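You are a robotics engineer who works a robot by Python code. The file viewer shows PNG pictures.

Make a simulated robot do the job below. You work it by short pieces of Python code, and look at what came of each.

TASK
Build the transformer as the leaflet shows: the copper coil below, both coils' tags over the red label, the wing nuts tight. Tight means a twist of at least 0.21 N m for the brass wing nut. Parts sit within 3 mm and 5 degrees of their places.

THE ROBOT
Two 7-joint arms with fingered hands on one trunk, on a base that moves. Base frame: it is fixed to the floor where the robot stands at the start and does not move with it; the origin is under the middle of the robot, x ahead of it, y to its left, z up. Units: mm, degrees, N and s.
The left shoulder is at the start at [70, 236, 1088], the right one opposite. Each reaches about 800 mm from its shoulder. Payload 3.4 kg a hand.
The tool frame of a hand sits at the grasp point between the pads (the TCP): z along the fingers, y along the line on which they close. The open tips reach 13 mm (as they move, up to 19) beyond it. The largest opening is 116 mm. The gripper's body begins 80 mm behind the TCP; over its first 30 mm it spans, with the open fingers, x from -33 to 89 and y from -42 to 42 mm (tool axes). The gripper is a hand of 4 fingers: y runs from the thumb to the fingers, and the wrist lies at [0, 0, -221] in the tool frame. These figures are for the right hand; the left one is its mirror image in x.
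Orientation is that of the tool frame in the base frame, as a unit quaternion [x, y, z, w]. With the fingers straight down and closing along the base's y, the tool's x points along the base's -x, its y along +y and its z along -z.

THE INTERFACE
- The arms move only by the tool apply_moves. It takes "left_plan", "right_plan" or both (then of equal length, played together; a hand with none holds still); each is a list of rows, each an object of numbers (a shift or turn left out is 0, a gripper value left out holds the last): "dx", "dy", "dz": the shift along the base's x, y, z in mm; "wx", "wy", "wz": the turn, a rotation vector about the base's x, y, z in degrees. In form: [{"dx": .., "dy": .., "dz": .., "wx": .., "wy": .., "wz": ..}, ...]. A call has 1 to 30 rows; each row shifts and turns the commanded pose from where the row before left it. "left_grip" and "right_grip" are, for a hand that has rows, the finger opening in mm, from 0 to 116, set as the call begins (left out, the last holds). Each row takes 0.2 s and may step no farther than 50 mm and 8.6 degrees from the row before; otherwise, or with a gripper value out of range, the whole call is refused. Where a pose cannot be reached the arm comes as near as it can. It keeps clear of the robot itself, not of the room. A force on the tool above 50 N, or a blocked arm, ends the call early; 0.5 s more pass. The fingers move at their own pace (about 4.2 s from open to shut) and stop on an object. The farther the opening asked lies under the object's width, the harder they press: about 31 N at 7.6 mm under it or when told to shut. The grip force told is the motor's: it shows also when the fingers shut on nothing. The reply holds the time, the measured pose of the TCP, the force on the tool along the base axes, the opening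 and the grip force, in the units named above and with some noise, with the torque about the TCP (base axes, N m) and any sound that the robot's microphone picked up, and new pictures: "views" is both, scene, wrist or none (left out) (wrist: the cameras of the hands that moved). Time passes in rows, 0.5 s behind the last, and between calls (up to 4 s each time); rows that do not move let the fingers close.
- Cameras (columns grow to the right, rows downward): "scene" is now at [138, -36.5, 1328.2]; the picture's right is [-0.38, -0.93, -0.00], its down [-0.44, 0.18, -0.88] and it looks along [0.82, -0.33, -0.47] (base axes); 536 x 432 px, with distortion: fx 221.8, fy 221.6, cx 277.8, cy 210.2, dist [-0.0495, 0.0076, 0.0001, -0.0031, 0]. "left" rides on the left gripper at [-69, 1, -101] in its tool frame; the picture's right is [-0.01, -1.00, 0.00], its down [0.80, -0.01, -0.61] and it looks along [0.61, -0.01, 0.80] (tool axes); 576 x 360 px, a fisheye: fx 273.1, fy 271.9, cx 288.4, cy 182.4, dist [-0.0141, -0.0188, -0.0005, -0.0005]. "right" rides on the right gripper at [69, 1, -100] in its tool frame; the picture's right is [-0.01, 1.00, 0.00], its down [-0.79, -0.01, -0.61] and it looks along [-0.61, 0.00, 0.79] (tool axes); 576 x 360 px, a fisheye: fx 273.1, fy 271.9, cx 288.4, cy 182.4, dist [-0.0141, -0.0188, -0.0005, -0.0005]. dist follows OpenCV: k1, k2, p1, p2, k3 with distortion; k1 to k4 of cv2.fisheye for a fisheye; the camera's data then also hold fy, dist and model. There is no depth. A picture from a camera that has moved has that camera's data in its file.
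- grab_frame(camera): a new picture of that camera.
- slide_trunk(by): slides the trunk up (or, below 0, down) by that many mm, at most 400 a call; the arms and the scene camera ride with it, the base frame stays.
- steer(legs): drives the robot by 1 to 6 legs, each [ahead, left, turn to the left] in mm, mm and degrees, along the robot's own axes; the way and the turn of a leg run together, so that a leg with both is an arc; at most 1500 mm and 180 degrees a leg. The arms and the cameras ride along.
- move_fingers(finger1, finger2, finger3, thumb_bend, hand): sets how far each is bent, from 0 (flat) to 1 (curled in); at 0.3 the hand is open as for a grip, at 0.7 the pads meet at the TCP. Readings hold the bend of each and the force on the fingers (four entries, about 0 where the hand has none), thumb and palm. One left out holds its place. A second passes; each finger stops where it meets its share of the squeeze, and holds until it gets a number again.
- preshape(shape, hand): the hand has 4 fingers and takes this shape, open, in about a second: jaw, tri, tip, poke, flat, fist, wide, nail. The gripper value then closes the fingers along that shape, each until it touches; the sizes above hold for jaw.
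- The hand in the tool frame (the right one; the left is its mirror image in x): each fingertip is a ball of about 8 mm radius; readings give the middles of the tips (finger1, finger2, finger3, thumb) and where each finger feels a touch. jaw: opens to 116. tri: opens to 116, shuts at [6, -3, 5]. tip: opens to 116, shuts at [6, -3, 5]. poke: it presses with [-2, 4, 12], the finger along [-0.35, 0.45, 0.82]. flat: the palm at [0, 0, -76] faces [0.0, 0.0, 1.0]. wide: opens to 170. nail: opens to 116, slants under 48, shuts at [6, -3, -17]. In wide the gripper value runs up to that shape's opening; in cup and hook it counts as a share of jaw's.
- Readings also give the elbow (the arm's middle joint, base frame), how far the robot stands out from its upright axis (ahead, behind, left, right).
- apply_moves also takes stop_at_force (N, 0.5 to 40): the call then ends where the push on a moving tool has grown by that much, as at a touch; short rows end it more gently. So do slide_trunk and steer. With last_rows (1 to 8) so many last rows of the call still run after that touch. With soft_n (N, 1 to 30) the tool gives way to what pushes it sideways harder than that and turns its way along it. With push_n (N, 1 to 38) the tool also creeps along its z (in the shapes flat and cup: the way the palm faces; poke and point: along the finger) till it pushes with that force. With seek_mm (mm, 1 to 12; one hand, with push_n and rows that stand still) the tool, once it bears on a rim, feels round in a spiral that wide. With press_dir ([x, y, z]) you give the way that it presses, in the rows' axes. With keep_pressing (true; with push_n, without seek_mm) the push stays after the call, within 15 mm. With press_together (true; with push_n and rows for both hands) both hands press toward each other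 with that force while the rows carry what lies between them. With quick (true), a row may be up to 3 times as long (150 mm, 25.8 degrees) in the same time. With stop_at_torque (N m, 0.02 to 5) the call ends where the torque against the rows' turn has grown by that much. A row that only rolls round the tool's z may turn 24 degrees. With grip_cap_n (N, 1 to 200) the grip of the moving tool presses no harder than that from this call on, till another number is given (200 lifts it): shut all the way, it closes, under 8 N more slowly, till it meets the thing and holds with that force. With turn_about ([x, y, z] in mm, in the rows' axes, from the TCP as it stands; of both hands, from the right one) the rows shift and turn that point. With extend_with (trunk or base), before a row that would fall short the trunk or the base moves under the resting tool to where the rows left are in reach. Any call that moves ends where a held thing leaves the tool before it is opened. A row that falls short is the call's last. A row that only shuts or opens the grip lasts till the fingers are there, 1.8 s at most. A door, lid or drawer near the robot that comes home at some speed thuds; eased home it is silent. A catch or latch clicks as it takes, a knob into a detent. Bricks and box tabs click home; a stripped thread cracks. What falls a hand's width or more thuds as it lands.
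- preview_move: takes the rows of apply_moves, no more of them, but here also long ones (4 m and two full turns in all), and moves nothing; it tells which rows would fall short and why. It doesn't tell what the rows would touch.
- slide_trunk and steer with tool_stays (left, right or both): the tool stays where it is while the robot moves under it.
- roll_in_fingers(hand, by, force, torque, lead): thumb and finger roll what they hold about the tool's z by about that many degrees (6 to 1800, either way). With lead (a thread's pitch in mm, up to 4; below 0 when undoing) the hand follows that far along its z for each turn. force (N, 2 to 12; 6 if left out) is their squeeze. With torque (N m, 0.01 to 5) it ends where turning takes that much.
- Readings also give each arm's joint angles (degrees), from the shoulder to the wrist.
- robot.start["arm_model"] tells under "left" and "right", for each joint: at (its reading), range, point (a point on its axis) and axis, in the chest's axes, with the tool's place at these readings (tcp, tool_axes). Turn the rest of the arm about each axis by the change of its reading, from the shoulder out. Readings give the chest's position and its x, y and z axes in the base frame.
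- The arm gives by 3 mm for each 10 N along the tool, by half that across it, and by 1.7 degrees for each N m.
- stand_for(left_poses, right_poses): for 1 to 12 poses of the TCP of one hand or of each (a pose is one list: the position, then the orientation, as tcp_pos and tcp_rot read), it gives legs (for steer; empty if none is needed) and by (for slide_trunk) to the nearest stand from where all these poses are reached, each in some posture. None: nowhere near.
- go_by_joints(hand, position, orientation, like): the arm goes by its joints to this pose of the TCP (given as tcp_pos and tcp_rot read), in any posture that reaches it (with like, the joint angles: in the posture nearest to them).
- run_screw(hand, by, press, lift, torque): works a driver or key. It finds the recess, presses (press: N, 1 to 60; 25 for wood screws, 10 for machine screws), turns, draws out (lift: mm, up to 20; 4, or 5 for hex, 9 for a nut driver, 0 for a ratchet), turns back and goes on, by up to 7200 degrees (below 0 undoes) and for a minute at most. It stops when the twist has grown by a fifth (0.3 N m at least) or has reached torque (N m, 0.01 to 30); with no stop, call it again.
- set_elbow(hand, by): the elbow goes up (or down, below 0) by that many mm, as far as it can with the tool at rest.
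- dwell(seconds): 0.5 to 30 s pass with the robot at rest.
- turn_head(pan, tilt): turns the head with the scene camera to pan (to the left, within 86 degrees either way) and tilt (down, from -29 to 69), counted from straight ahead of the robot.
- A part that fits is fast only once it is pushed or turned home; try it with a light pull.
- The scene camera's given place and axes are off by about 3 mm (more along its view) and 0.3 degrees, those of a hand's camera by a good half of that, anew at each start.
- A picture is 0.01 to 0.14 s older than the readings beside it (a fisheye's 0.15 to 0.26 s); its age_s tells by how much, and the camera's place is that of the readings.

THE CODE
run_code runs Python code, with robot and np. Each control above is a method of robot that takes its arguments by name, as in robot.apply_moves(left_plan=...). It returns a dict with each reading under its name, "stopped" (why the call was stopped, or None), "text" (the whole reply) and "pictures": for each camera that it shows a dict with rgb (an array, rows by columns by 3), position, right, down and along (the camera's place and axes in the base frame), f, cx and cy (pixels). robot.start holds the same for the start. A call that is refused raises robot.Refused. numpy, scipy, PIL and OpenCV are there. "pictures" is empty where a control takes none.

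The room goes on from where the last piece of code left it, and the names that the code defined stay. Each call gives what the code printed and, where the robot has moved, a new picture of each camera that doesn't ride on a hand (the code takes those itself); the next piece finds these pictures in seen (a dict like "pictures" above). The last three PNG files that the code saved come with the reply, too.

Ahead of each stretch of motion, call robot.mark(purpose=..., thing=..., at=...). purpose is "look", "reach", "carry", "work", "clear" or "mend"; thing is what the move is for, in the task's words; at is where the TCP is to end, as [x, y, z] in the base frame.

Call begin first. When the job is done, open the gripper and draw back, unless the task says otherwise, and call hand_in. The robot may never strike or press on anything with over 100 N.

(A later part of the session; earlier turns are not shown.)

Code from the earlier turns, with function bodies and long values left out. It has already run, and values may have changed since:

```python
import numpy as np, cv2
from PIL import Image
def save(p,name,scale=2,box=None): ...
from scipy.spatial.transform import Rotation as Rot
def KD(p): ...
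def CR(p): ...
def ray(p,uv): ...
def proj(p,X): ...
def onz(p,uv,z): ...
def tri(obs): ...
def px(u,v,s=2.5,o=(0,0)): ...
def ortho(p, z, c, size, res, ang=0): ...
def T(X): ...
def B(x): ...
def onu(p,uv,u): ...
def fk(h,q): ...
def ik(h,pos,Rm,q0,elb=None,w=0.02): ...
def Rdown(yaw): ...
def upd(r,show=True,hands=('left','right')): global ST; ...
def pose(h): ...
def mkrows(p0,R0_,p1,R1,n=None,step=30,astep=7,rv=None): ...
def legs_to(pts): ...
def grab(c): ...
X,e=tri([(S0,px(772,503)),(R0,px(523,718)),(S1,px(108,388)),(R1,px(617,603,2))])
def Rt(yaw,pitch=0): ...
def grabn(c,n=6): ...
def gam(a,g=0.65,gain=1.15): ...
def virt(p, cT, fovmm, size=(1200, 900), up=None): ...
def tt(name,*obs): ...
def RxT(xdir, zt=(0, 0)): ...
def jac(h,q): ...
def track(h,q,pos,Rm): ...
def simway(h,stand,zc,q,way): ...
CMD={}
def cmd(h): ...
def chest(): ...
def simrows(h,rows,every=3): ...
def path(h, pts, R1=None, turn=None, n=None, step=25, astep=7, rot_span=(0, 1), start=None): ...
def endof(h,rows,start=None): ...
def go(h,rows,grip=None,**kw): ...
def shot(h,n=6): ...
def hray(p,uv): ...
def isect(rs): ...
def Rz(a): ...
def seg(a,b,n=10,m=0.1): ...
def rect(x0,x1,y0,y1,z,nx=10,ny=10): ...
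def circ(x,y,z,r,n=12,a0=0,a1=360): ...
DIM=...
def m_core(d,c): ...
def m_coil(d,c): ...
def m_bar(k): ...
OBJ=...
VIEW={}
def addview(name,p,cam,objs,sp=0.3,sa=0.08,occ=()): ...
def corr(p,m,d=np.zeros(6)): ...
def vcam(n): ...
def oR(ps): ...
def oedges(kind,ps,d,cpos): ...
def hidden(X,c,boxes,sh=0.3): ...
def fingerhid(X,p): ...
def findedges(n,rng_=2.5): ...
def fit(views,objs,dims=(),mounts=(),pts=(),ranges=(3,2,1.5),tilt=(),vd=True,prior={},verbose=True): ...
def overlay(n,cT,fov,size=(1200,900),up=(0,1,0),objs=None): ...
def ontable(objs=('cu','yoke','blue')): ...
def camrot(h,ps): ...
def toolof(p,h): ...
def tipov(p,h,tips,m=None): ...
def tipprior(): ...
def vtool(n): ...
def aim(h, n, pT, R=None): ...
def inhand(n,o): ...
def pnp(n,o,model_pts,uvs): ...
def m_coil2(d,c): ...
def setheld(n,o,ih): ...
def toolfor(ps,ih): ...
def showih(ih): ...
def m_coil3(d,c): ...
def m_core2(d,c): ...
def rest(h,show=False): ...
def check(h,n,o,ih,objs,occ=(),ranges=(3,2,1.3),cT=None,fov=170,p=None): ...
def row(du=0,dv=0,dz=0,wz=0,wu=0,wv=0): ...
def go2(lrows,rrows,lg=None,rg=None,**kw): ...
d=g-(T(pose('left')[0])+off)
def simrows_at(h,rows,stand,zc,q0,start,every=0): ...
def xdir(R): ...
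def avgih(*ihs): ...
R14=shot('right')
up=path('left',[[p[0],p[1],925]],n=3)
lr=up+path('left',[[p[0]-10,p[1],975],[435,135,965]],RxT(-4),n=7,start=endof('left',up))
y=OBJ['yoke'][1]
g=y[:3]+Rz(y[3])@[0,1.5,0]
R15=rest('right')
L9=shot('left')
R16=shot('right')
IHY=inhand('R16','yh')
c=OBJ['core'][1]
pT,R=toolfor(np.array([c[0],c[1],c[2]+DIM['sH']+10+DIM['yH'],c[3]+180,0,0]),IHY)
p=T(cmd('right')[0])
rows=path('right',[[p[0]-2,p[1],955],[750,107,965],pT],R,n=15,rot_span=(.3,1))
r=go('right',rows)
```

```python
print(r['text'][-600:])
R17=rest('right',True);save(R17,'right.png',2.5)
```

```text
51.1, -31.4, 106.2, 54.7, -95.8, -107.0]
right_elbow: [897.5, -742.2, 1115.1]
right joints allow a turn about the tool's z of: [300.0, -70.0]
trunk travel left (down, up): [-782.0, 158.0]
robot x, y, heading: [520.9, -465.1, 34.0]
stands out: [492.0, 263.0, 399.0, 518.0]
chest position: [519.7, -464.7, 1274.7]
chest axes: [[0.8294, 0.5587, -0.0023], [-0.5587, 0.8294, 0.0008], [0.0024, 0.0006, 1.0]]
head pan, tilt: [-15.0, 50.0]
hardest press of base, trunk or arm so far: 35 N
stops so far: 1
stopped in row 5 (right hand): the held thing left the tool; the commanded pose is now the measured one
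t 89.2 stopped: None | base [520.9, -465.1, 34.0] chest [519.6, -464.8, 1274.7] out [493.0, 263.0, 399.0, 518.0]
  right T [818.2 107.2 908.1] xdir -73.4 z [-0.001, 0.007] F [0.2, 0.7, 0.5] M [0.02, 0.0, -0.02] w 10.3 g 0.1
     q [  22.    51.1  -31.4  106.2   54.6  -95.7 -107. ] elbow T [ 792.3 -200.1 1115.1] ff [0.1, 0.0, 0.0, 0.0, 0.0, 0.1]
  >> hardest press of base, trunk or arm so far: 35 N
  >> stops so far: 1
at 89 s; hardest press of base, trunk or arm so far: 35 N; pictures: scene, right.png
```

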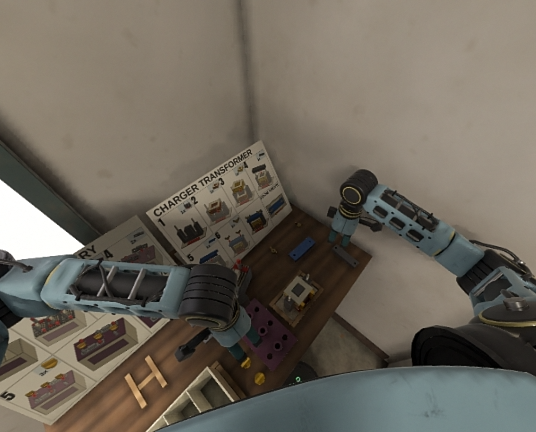

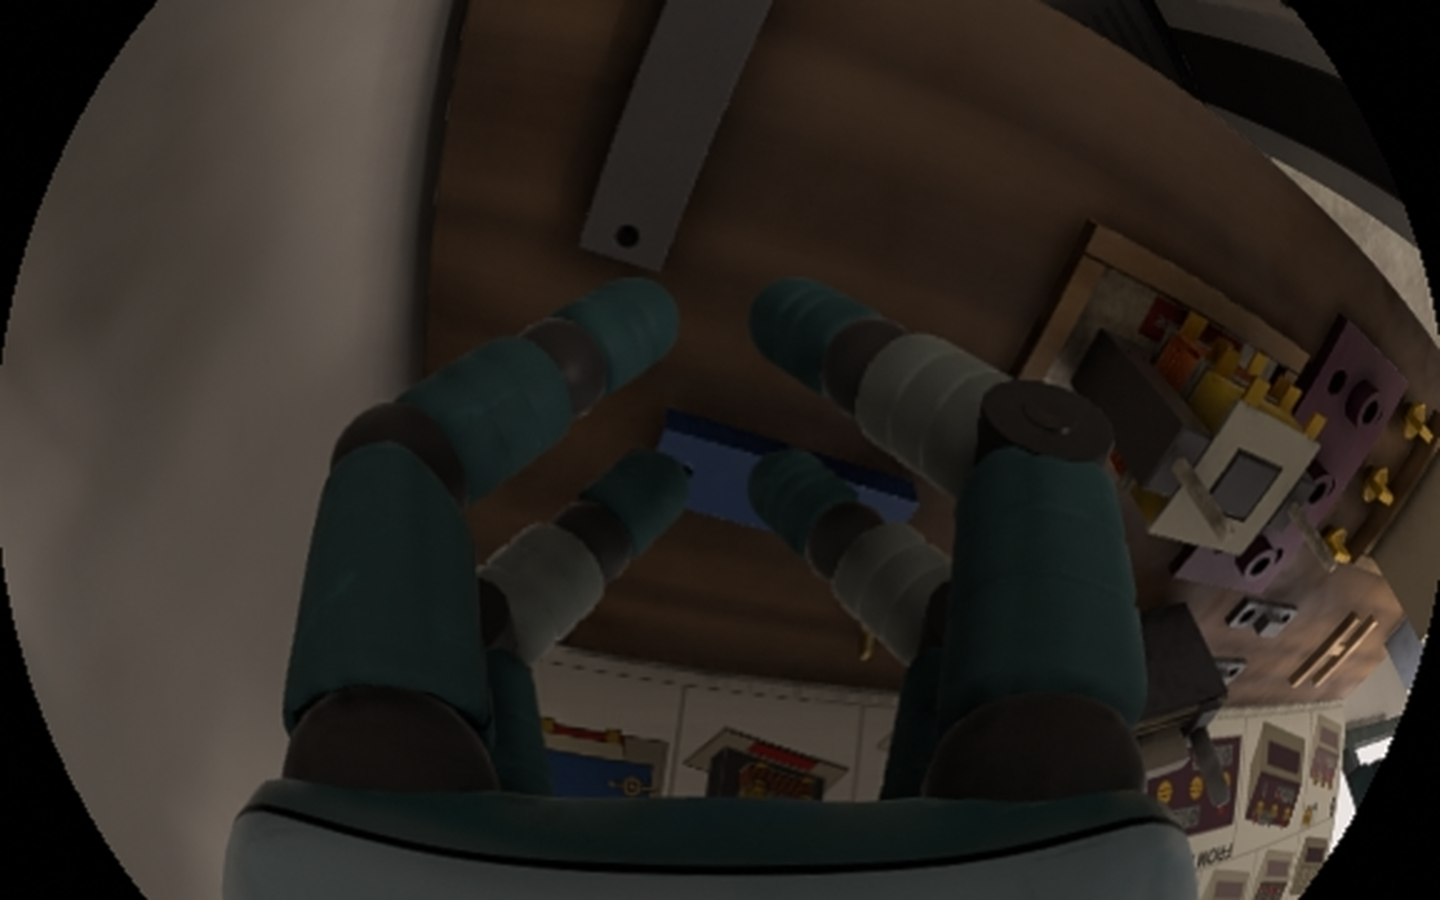

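```python
addview('R17',R17,'right',['blue','frame','lid'],sp=1,sa=.15,occ=['core','cup','yep']);fit(['R17'],[],ranges=(4,2,1.3))
X=T(onz(vcam('R17'),[px(628,236),px(580,246),px(660,271),px(666,0),px(772,0)],816.7));print(X)
d=(X[1]-X[3])/np.linalg.norm(X[1]-X[3])+(X[2]-X[4])/np.linalg.norm(X[2]-X[4]);d/=np.linalg.norm(d)
OBJ['y2']=['yoke',np.r_[X[0]-d*39.7,np.degrees(np.arctan2(d[1],d[0])),0,0]];print(OBJ['y2'])
VIEW['R17']['objs'].append('y2');fit(['R17'],['y2'],ranges=(2,1.3),prior={'y2':(OBJ['y2'][1].copy(),[50,50,.3,50,1,1])})
Image.fromarray(overlay('R17',[790,110,815],300,(1200,1000))).save('a.png')
save(virt(R16,[840,106,815],70,(1400,1000),up=(0,1,0)),'b.png',1)
```

```text
Traceback (most recent call last):
  File "code50", line 2, in <module>
    addview('R17',R17,'right',['blue','frame','lid'],sp=1,sa=.15,occ=['core','cup','yep']);fit(['R17'],[],ranges=(4,2,1.3))
                                                                                           ~~~^^^^^^^^^^^^^^^^^^^^^^^^^^^^^
  File "code20", line 87, in fit
    obs={n:findedges(n,rg) for n in views}
           ~~~~~~~~~^^^^^^
  File "code20", line 71, in findedges
    ed={o:oedges(OBJ[o][0],OBJ[o][1],DIM,p['position']) for o in v['objs']+v['occ']};boxes=sum([e[2] for e in ed.values()],[])
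                 ~~~^^^
KeyError: 'yep'
at 89 s; hardest press of base, trunk or arm so far: 35 N; pictures: none, as the robot has not moved
```

```python
c=OBJ['core'][1];OBJ['yep']=['coil',np.array([c[0],c[1],c[2]-.5,c[3]+180,0,0.])]
addview('R17',R17,'right',['blue','frame','lid'],sp=1,sa=.15,occ=['core','cup','yep']);fit(['R17'],[],ranges=(4,2,1.3))
X=T(onz(vcam('R17'),[px(628,236),px(580,246),px(660,271),px(666,0),px(772,0)],816.7));print(X)
d=(X[1]-X[3])/np.linalg.norm(X[1]-X[3])+(X[2]-X[4])/np.linalg.norm(X[2]-X[4]);d/=np.linalg.norm(d)
OBJ['y2']=['yoke',np.r_[X[0]-d*39.7,np.degrees(np.arctan2(d[1],d[0])),0,0]];print(OBJ['y2'])
VIEW['R17']['objs'].append('y2');fit(['R17'],['y2'],ranges=(2,1.3),prior={'y2':(OBJ['y2'][1].copy(),[50,50,.3,50,1,1])})
Image.fromarray(overlay('R17',[790,110,815],300,(1200,1000))).save('a.png')
save(virt(R16,[840,106,815],70,(1400,1000),up=(0,1,0)),'b.png',1)
```

```text
R17 blue 30 med px 0.13;    R17 frame 38 med px 0.18;    R17 lid 55 med px 0.18; d [-2.02, 0.8, -0.8, 0.02, -0.15, -0.02]
[[844.1 111.2 816.7]
 [857.4 117.7 816.7]
 [832.3 119.7 816.7]
 [851.   40.8 816.7]
 [824.4  33.2 816.7]]
['yoke', array([840.6,  71.6, 816.7,  85. ,   0. ,   0. ])]
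    R17 blue 30 med px 0.12;    R17 frame 38 med px 0.18;    R17 lid 55 med px 0.18;    R17 y2 51 med px 0.10; d [-2.05, 0.8, -0.69, 0.04, -0.16, -0.02]
y2 [840.8, 71.64, 816.64, 84.72, 0.0, 0.0] +- [0.23, 0.29, 0.29, 0.18]
at 89 s; hardest press of base, trunk or arm so far: 35 N; pictures: a.png, b.png
```

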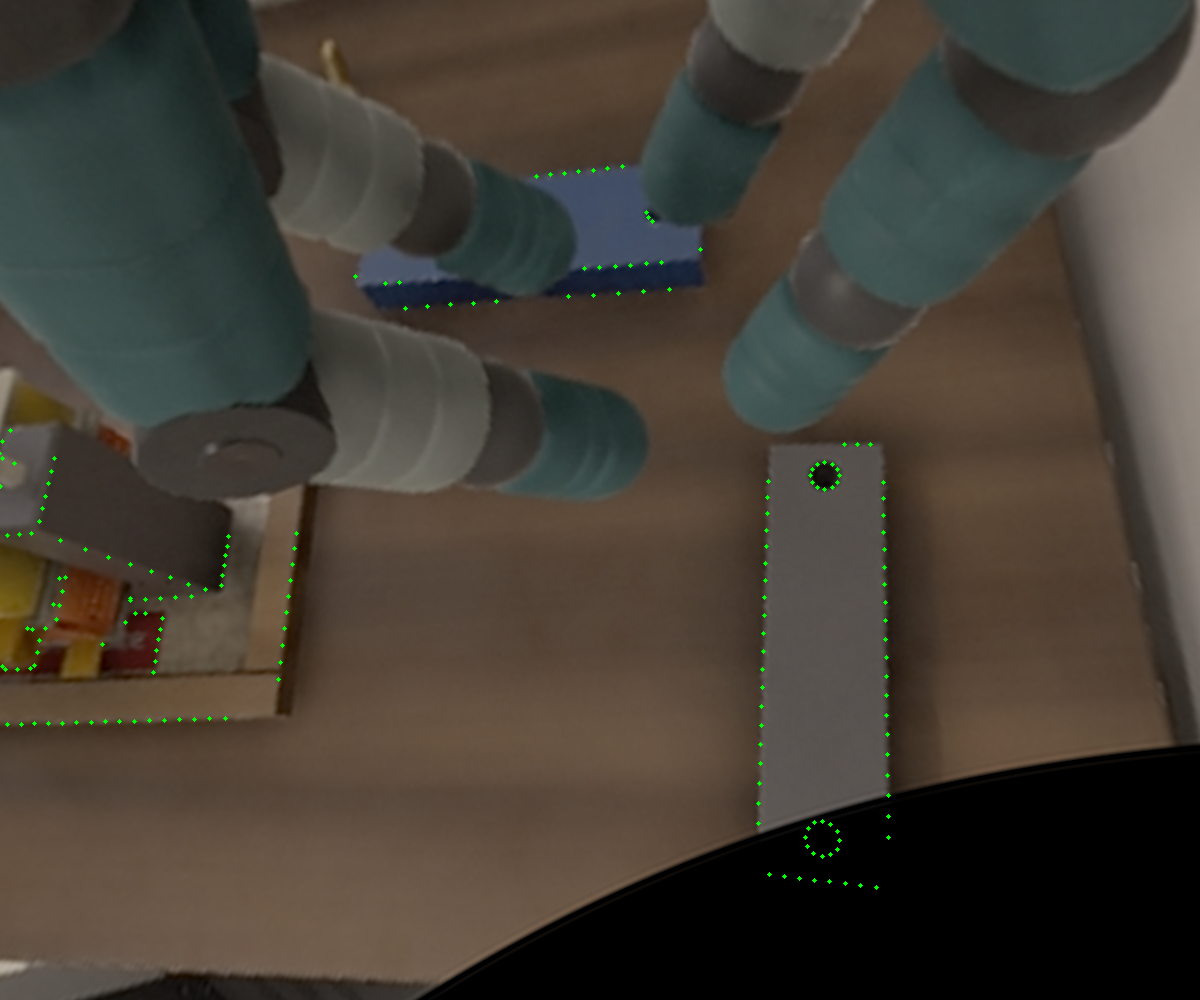

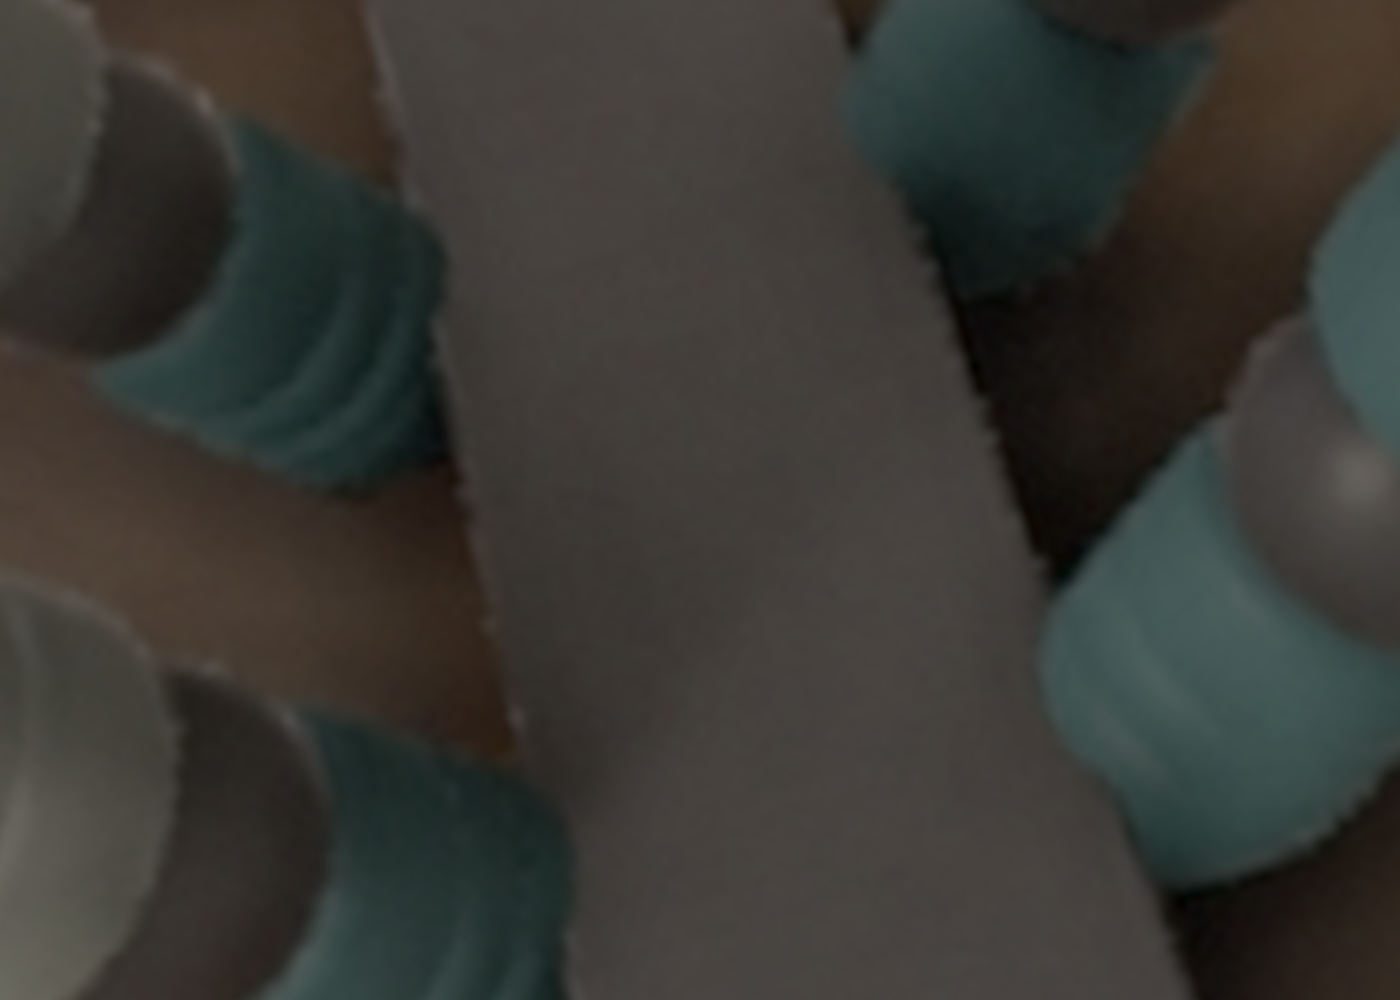

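```python
y=OBJ['y2'][1];g=y[:3].copy()
robot.mark(purpose="mend",thing="grey yoke",at=B(g).tolist())
pT,R=aim('right','R17',g+[-.5,0,18],RxT(y[3]-180));print(pT)
rows=path('right',[[pT[0]-2,pT[1],880],pT],R,n=8);assert simrows('right',rows,0)<830
r=go('right',rows,grip=44);assert r['stopped'] is None
def locate(h,n,objs,occ=(),ranges=(5,3,2,1.3),p=None,d0=None):
    p=rest(h) if p is None else p;addview(n,p,h,objs,sp=1,sa=.15,occ=occ)
    if d0 is not None:VIEW[n]['d'][:]=d0
    fit([n],[],ranges=ranges);print('tool by cam',T(vtool(n)[0]),'xdir %.2f'%xdir(vtool(n)[1]),'read',T(p['tcp']));return p
R18=locate('right','R18',['y2','blue','frame'],['core','cup','yep'],d0=VIEW['R17']['d'])
pT,R=aim('right','R18',g+[0,0,1],RxT(y[3]-180));print(pT)
r=go('right',path('right',[pT],R,n=3)+[row(dz=-1)]*4,stop_at_force=3)
print(T(toolof(grab('right'),'right')[0]))
r=go('right',[row()],grip=16,grip_cap_n=10)
R19=shot('right');save(R19,'a.png',2)
r=go('right',[row(dz=2),row(dz=3),row(dz=3)])
R20=rest('right',True);save(R20,'b.png',2)
```

```text
[841.5  70.  835.5]
   sim 7 [839.  70. 837.] [ 11.  51. -28.  99.  50. -85. -93.] err 0 elbow [ 775. -226. 1103.]
t 91.3 stopped: None | base [520.9, -465.1, 34.0] chest [519.6, -465.0, 1274.7] out [469.0, 263.0, 399.0, 520.0]
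  right T [842.3  69.8 835.9] xdir -95.3 z [-0.002, 0.004] F [-0.1, -0.1, 0.4] M [0.03, -0.03, 0.01] w 42.9 g 0.1
     q [ 11.4  51.9 -28.5  99.5  50.9 -84.4 -92.5] elbow T [ 777.3 -226.1 1104.6] ff [0.1, 0.0, 0.0, 0.0, 0.1, 0.1]
  >> right joints allow a turn about the tool's z of: [300.0, -80.0]
  >> hardest press of base, trunk or arm so far: 35 N
  >> stops so far: 1
     tips [[19.1, 30.0, 4.7], [-19.3, 30.0, 4.5], [-18.9, -30.0, 4.3], [18.4, -29.4, 4.9]] cmd [841.5  70.  835.5]
    R18 y2 80 med px 0.31;    R18 blue 32 med px 0.15;    R18 frame 43 med px 0.09; d [-1.23, 1.34, 0.66, -0.07, -0.08, -0.03]
tool by cam [840.   71.2 835.6] xdir -95.18 read [841.9  69.6 835.9]
[842.3  70.5 817.5]
t 93.7 stopped: None | base [520.9, -465.1, 34.0] chest [519.6, -464.9, 1274.7] out [470.0, 263.0, 399.0, 512.0]
  right T [842.9  70.  814.1] xdir -95.3 z [-0.005, -0.006] F [0.2, 0.4, 0.1] M [0.01, 0.01, -0.02] w 42.9 g 0.1
     q [ 12.   49.8 -30.3  95.5  49.2 -82.5 -93.8] elbow T [ 774.5 -221.2 1097.9] ff [0.0, 0.0, 0.1, 0.1, 0.1, 0.0]
  >> right joints allow a turn about the tool's z of: [300.0, -80.0]
  >> hardest press of base, trunk or arm so far: 35 N
  >> stops so far: 1
     tips [[19.1, 30.0, 4.7], [-19.3, 30.0, 4.5], [-18.9, -30.0, 4.3], [18.4, -29.4, 4.9]] cmd [842.3  70.5 813.5]
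[842.5  70.7 814.9]
t 94.6 stopped: None | base [520.9, -465.1, 34.0] chest [519.8, -465.0, 1274.7] out [467.0, 263.0, 398.0, 512.0]
  right T [843.2  69.6 813.7] xdir -95.3 z [-0.005, -0.006] F [-0.1, 0.5, 0.2] M [0.02, -0.01, 0.01] w 22.6 g 9.8
     q [ 12.   49.8 -30.3  95.4  49.2 -82.4 -93.9] elbow T [ 774.5 -221.2 1097.9] ff [8.5, 8.4, 8.2, 0.1, 8.7, 0.0]
  >> right_touch: [[19.5, 14.2, 4.0], [-18.7, 14.4, 3.9], [-18.8, -13.3, 5.5], [18.6, -12.1, 4.2]]
  >> right joints allow a turn about the tool's z of: [300.0, -80.0]
  >> hardest press of base, trunk or arm so far: 35 N
  >> stops so far: 1
     tips [[18.3, 19.6, 3.6], [-18.8, 18.6, 4.1], [-18.3, -18.0, 4.0], [19.3, -17.5, 3.4]] cmd [842.3  70.5 813.5]
t 95.7 stopped: None | base [520.9, -465.1, 34.0] chest [520.0, -465.0, 1274.7] out [468.0, 263.0, 398.0, 514.0]
  right T [842.4  70.8 822.5] xdir -95.3 z [-0.005, -0.006] F [-0.1, -0.7, -2.9] M [-0.01, -0.01, -0.01] w 22.5 g 10.0
     q [ 12.1  50.3 -30.   96.5  49.6 -83.4 -93.4] elbow T [ 776.8 -221.1 1099.7] ff [8.5, 8.2, 8.0, 0.0, 8.8, 0.0]
  >> right_touch: [[19.5, 13.5, 4.8], [-18.9, 13.9, 4.7], [-19.1, -12.2, 3.6], [18.3, -11.4, 3.4]]
  >> right joints allow a turn about the tool's z of: [300.0, -80.0]
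  >> hardest press of base, trunk or arm so far: 35 N
  >> stops so far: 1
     tips [[18.3, 19.6, 3.6], [-18.8, 18.6, 4.1], [-18.3, -18.0, 4.0], [19.3, -17.5, 3.4]] cmd [842.3  70.5 821.5]
t 96.2 stopped: None | base [520.9, -465.1, 34.0] chest [520.0, -465.0, 1274.7] out [467.0, 263.0, 398.0, 515.0]
  right T [841.7  69.3 822.6] xdir -95.3 z [-0.005, -0.006] F [0.3, 0.2, -2.7] M [0.0, 0.0, -0.01] w 22.5 g 10.4
     q [ 12.   50.5 -29.9  96.8  49.7 -83.4 -93.3] elbow T [ 773.7 -220.2 1102.1] ff [8.5, 8.4, 7.9, 0.0, 8.8, 0.0]
  >> right_touch: [[18.6, 14.2, 4.2], [-18.6, 14.2, 3.6], [-18.2, -12.6, 3.7], [18.8, -11.7, 3.7]]
  >> hardest press of base, trunk or arm so far: 35 N
  >> stops so far: 1
at 96 s; hardest press of base, trunk or arm so far: 35 N; pictures: scene, a.png, b.png
```

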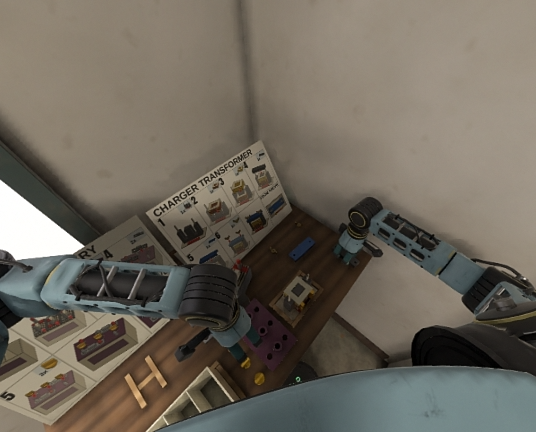

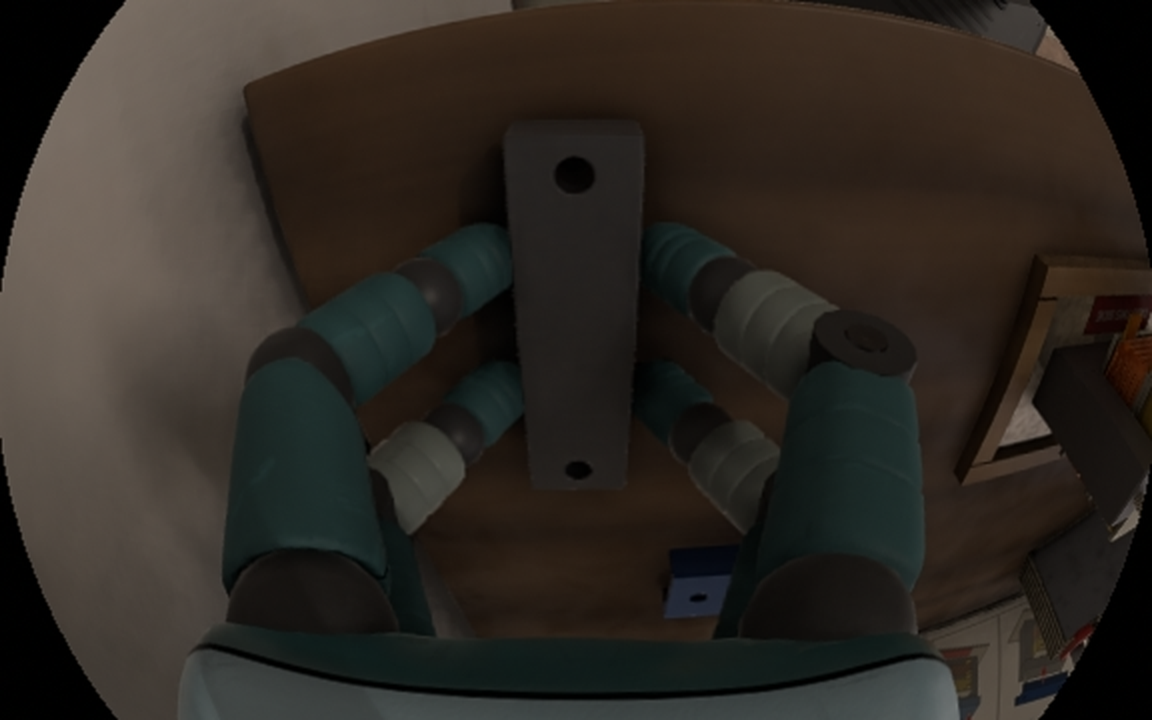

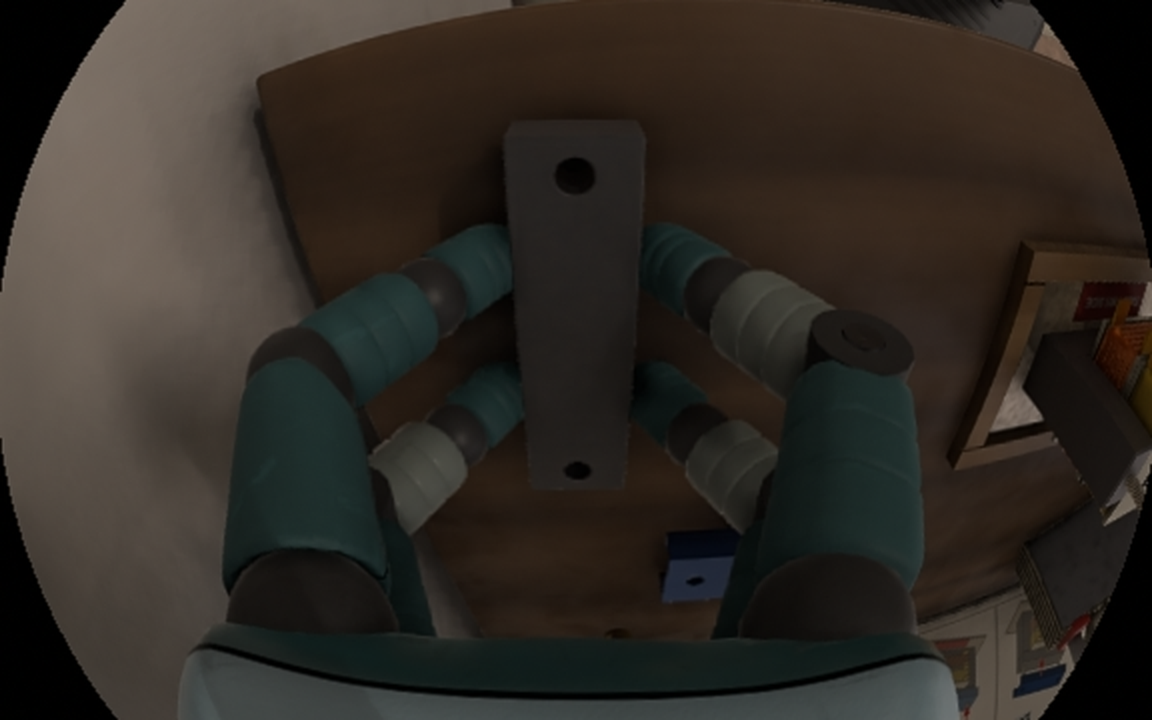

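```python
def flow(pa,pb,pts,win=9):
    a=cv2.cvtColor(gam(pa['f32'],.6,1.5),cv2.COLOR_RGB2GRAY);b=cv2.cvtColor(gam(pb['f32'],.6,1.5),cv2.COLOR_RGB2GRAY)
    p0=np.array(pts,np.float32).reshape(-1,1,2);p1,st,er=cv2.calcOpticalFlowPyrLK(a,b,p0,None,winSize=(2*win+1,2*win+1),maxLevel=1,criteria=(3,50,1e-3))
    return (p1-p0)[:,0]
names=['near hole','far hole','botL','botR','thumb','f1','f3','f2','knL','knR']
pts=[px(*a,2) for a in[(574,174),(578,470),(510,124),(638,124),(470,240),(690,240),(480,385),(675,385),(290,360),(865,340)]]
upd(robot.dwell(seconds=1.0),hands=('right',));R21=shot('right')
for n,a,b in zip(names,flow(R19,R20,pts),flow(R20,R21,pts)):print(n,a.astype(float).round(2).tolist(),b.astype(float).round(2).tolist())
Image.fromarray(np.hstack([cv2.resize(gam(p['f32'][45:260,200:380],.6,1.5),None,fx=3.5,fy=3.5,interpolation=cv2.INTER_CUBIC) for p in(R16,R19,R21)])).save('a.png')
```

```text
t 97.2 stopped: None | base [520.9, -465.1, 34.0] chest [520.0, -465.0, 1274.7] out [467.0, 263.0, 398.0, 515.0]
  right T [841.6  69.7 822.8] xdir -95.3 z [-0.005, -0.006] F [0.7, 1.2, -3.5] M [-0.03, -0.01, 0.03] w 22.5 g 10.1
     q [ 12.1  50.4 -29.9  96.8  49.7 -83.5 -93.3] elbow T [ 771.3 -221.3 1100.1] ff [8.5, 8.3, 7.9, 0.0, 8.7, 0.0]
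  >> right_touch: [[19.0, 13.4, 4.3], [-19.5, 14.6, 3.6], [-19.6, -11.4, 4.3], [18.8, -12.6, 5.1]]
  >> hardest press of base, trunk or arm so far: 35 N
  >> stops so far: 1
near hole [0.24, 0.31] [-0.01, -0.01]
far hole [-0.26, 0.29] [-0.02, 0.01]
botL [0.24, -1.42] [-0.11, 0.08]
botR [0.35, -1.09] [0.04, 0.03]
thumb [1.12, 0.05] [0.1, -0.07]
f1 [-2.56, -0.32] [-0.08, -0.05]
f3 [1.21, 0.15] [-0.1, -0.09]
f2 [-5.87, -2.28] [-0.24, 0.02]
knL [0.37, -0.35] [0.08, -0.1]
knR [-1.03, -0.14] [-0.01, -0.1]
at 97 s; hardest press of base, trunk or arm so far: 35 N; pictures: scene, a.png
```

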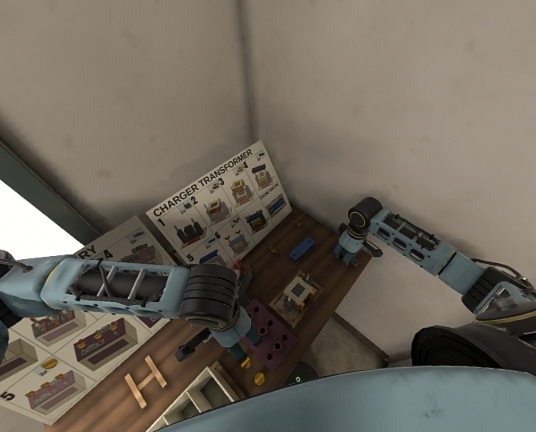

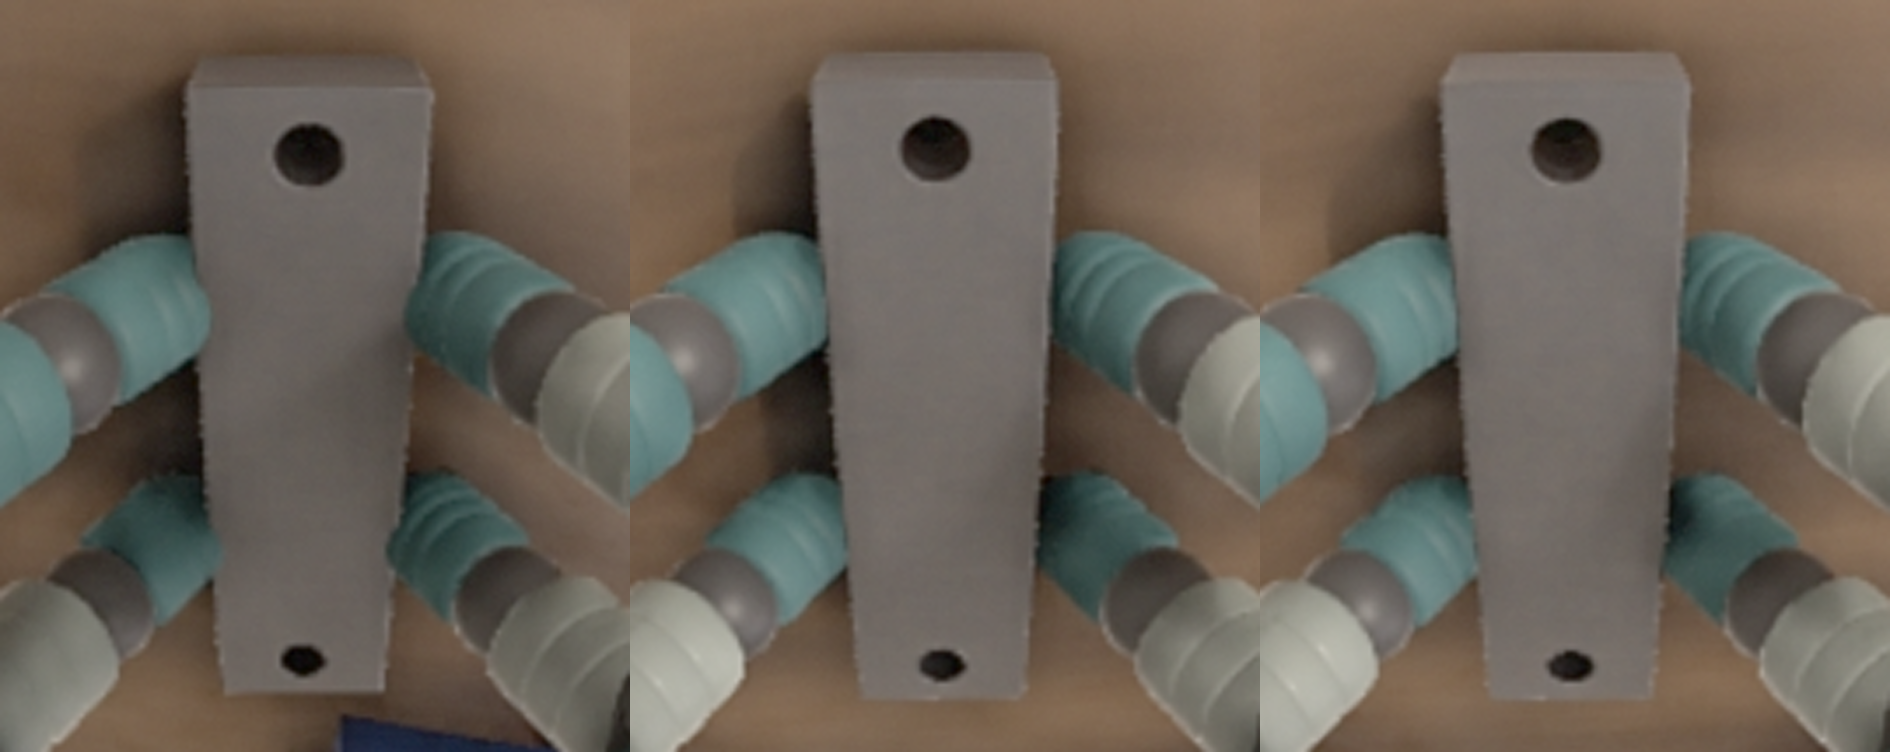

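```python
def ease(rows,n):
    # resample rows to n rows with a gentle start and stop
    A=np.array([[rw.get(k,0) for k in('dx','dy','dz')] for rw in rows]);Pp=np.vstack([[0,0,0],np.cumsum(A,0)])
    Rs=[Rot.identity()]
    for rw in rows:Rs.append(Rot.from_rotvec([rw.get(k,0) for k in('wx','wy','wz')],degrees=True)*Rs[-1])
    from scipy.spatial.transform import Slerp
    sl=Slerp(np.linspace(0,1,len(Rs)),Rot.concatenate(Rs));v=np.minimum(1,np.minimum(np.arange(1,n+1),np.arange(n,0,-1))/3.5);f=np.clip(np.r_[0,np.cumsum(v)]/v.sum(),0,1)
    Q=np.stack([np.interp(f,np.linspace(0,1,len(Pp)),Pp[:,i]) for i in range(3)],1);Rr=sl(f)
    return [dict(zip(['dx','dy','dz','wx','wy','wz'],map(float,np.r_[Q[i+1]-Q[i],(Rr[i+1]*Rr[i].inv()).as_rotvec(degrees=True)]))) for i in range(n)]
addview('R21',R21,'right',['yh']);setheld('R21','yh',(np.array([-.8,0,-2.]),Rz(180)@np.diag([1,-1,-1.])))
fit(['R21'],['yh'],tilt=['yh'],vd=False,ranges=(4,2,1.3),prior={'yh':(np.r_[OBJ['yh'][1][:4],0,0],[50,50,50,50,.4,.4])})
IHY=inhand('R21','yh');showih(IHY)
pT,R=toolfor(np.array([c[0],c[1],c[2]+DIM['sH']+10+DIM['yH'],c[3]+180,0,0]),IHY);print(pT,xdir(R))
robot.mark(purpose="carry",thing="grey yoke",at=B([pT[0],pT[1],880]).tolist())
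rows=ease(path('right',[[815,75,860],[760,95,965],[700,107,945],pT],R,n=40,rot_span=(.12,1)),20)
assert simrows('right',rows,3)<830
r=go('right',rows);assert r['stopped'] is None
R22=check('right','R22','yh',IHY,['core','frame','lid','yep'],occ=['cup'],ranges=(5,3,2,1.3),fov=220)
L10=shot('left');save(virt(L10,[628,107,895],150,(1000,1000)),'b.png',1)
```

```text
R21 yh 65 med px 0.15; d [0.0, 0.0, 0.0, 0.0, 0.0, 0.0]
yh [840.75, 72.5, 824.81, 84.48, 0.06, 0.0] +- [0.07, 0.15, 0.28, 0.13, 0.28, 0.39]
in hand [-0.36, 0.65, -2.31] z [0.47, 0.22] yaw -179.71
[629.  107.7 923.1] 0.5412822903046207
   sim 0 [837.  71. 827.] [ 12.  51. -30.  98.  50. -84. -93.] err 0 elbow [ 774. -222. 1100.]
   sim 3 [816.  76. 858.] [ 13.  52. -30. 105.  51. -89. -92.] err 0 elbow [ 778. -225. 1106.]
   sim 6 [788.  83. 893.] [  16.   54.  -32.  113.   54.  -93. -103.] err 0 elbow [ 787. -220. 1116.]
   sim 9 [754.  92. 923.] [  21.   54.  -36.  119.   55.  -98. -114.] err 0 elbow [ 792. -208. 1119.]
   sim 12 [712. 100. 939.] [  25.   50.  -41.  124.   55. -102. -125.] err 0 elbow [ 791. -189. 1113.]
   sim 15 [666. 106. 936.] [  28.   46.  -48.  127.   53. -104. -136.] err 0 elbow [ 784. -169. 1103.]
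   sim 18 [630. 107. 926.] [  30.   43.  -55.  128.   50. -104. -145.] err 0 elbow [ 777. -153. 1095.]
   sim 19 [626. 107. 925.] [  30.   42.  -56.  128.   49. -104. -146.] err 0 elbow [ 776. -151. 1094.]
t 102.6 stopped: None | base [520.9, -465.1, 34.0] chest [519.6, -464.4, 1275.1] out [395.0, 263.0, 399.0, 480.0]
  right T [630.6 109.2 923.2] xdir 0.5 z [0.005, -0.003] F [-0.6, 0.6, -2.6] M [-0.04, 0.01, 0.01] w 20.8 g 9.5
     q [  32.4   43.8  -58.7  127.6   50.6 -101.7 -145. ] elbow T [ 784.5 -152.5 1102.5] ff [8.0, 8.1, 7.9, 0.1, 8.1, 0.0]
  >> right_touch: [[18.7, 13.1, 3.5], [-19.5, 12.8, 3.6], [-19.3, -13.3, 4.5], [18.7, -13.0, 5.6]]
  >> right joints allow a turn about the tool's z of: [330.0, -30.0]
  >> hardest press of base, trunk or arm so far: 35 N
  >> stops so far: 1
     tips [[18.3, 19.6, 3.6], [-18.8, 18.6, 4.1], [-18.3, -18.0, 4.0], [18.8, -17.7, 4.9]] cmd [629.  107.7 923.1]
t 103.1 stopped: None | base [520.9, -465.1, 34.0] chest [519.5, -464.4, 1275.1] out [394.0, 263.0, 399.0, 481.0]
  right T [628.7 106.3 922.1] xdir 0.3 z [0.004, -0.001] F [0.0, 0.5, -2.9] M [0.0, 0.0, 0.01] w 20.8 g 9.5
     q [  32.4   43.8  -58.7  127.8   50.6 -101.7 -144.8] elbow T [ 784.5 -152.5 1102.5] ff [8.0, 8.1, 7.9, 0.0, 8.3, 0.0]
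  >> right_touch: [[19.0, 12.7, 3.2], [-19.1, 13.3, 4.2], [-19.0, -12.7, 3.4], [18.6, -12.5, 5.0]]
  >> hardest press of base, trunk or arm so far: 35 N
  >> stops so far: 1
    R22 yh 66 med px 0.30;    R22 core 38 med px 0.26;    R22 frame 55 med px 0.16;    R22 lid 32 med px 0.22;    R22 yep 31 med px 0.44; d [0.95, -0.57, 0.59, -0.11, -0.07, -0.13]
yh [629.34, 106.92, 923.81, -179.74, -0.59, 1.25] +- [0.21, 0.17, 0.4, 0.17, 1.49, 0.38]
in hand [-0.4, 0.34, -1.56] z [1.45, -0.46] yaw -179.65
tool by cam [629.7 107.3 922.2] rel core [0.75, -0.13, 57.88, -179.99, -0.59, 1.25]
at 103 s; hardest press of base, trunk or arm so far: 35 N; pictures: scene, a.png, b.png
```

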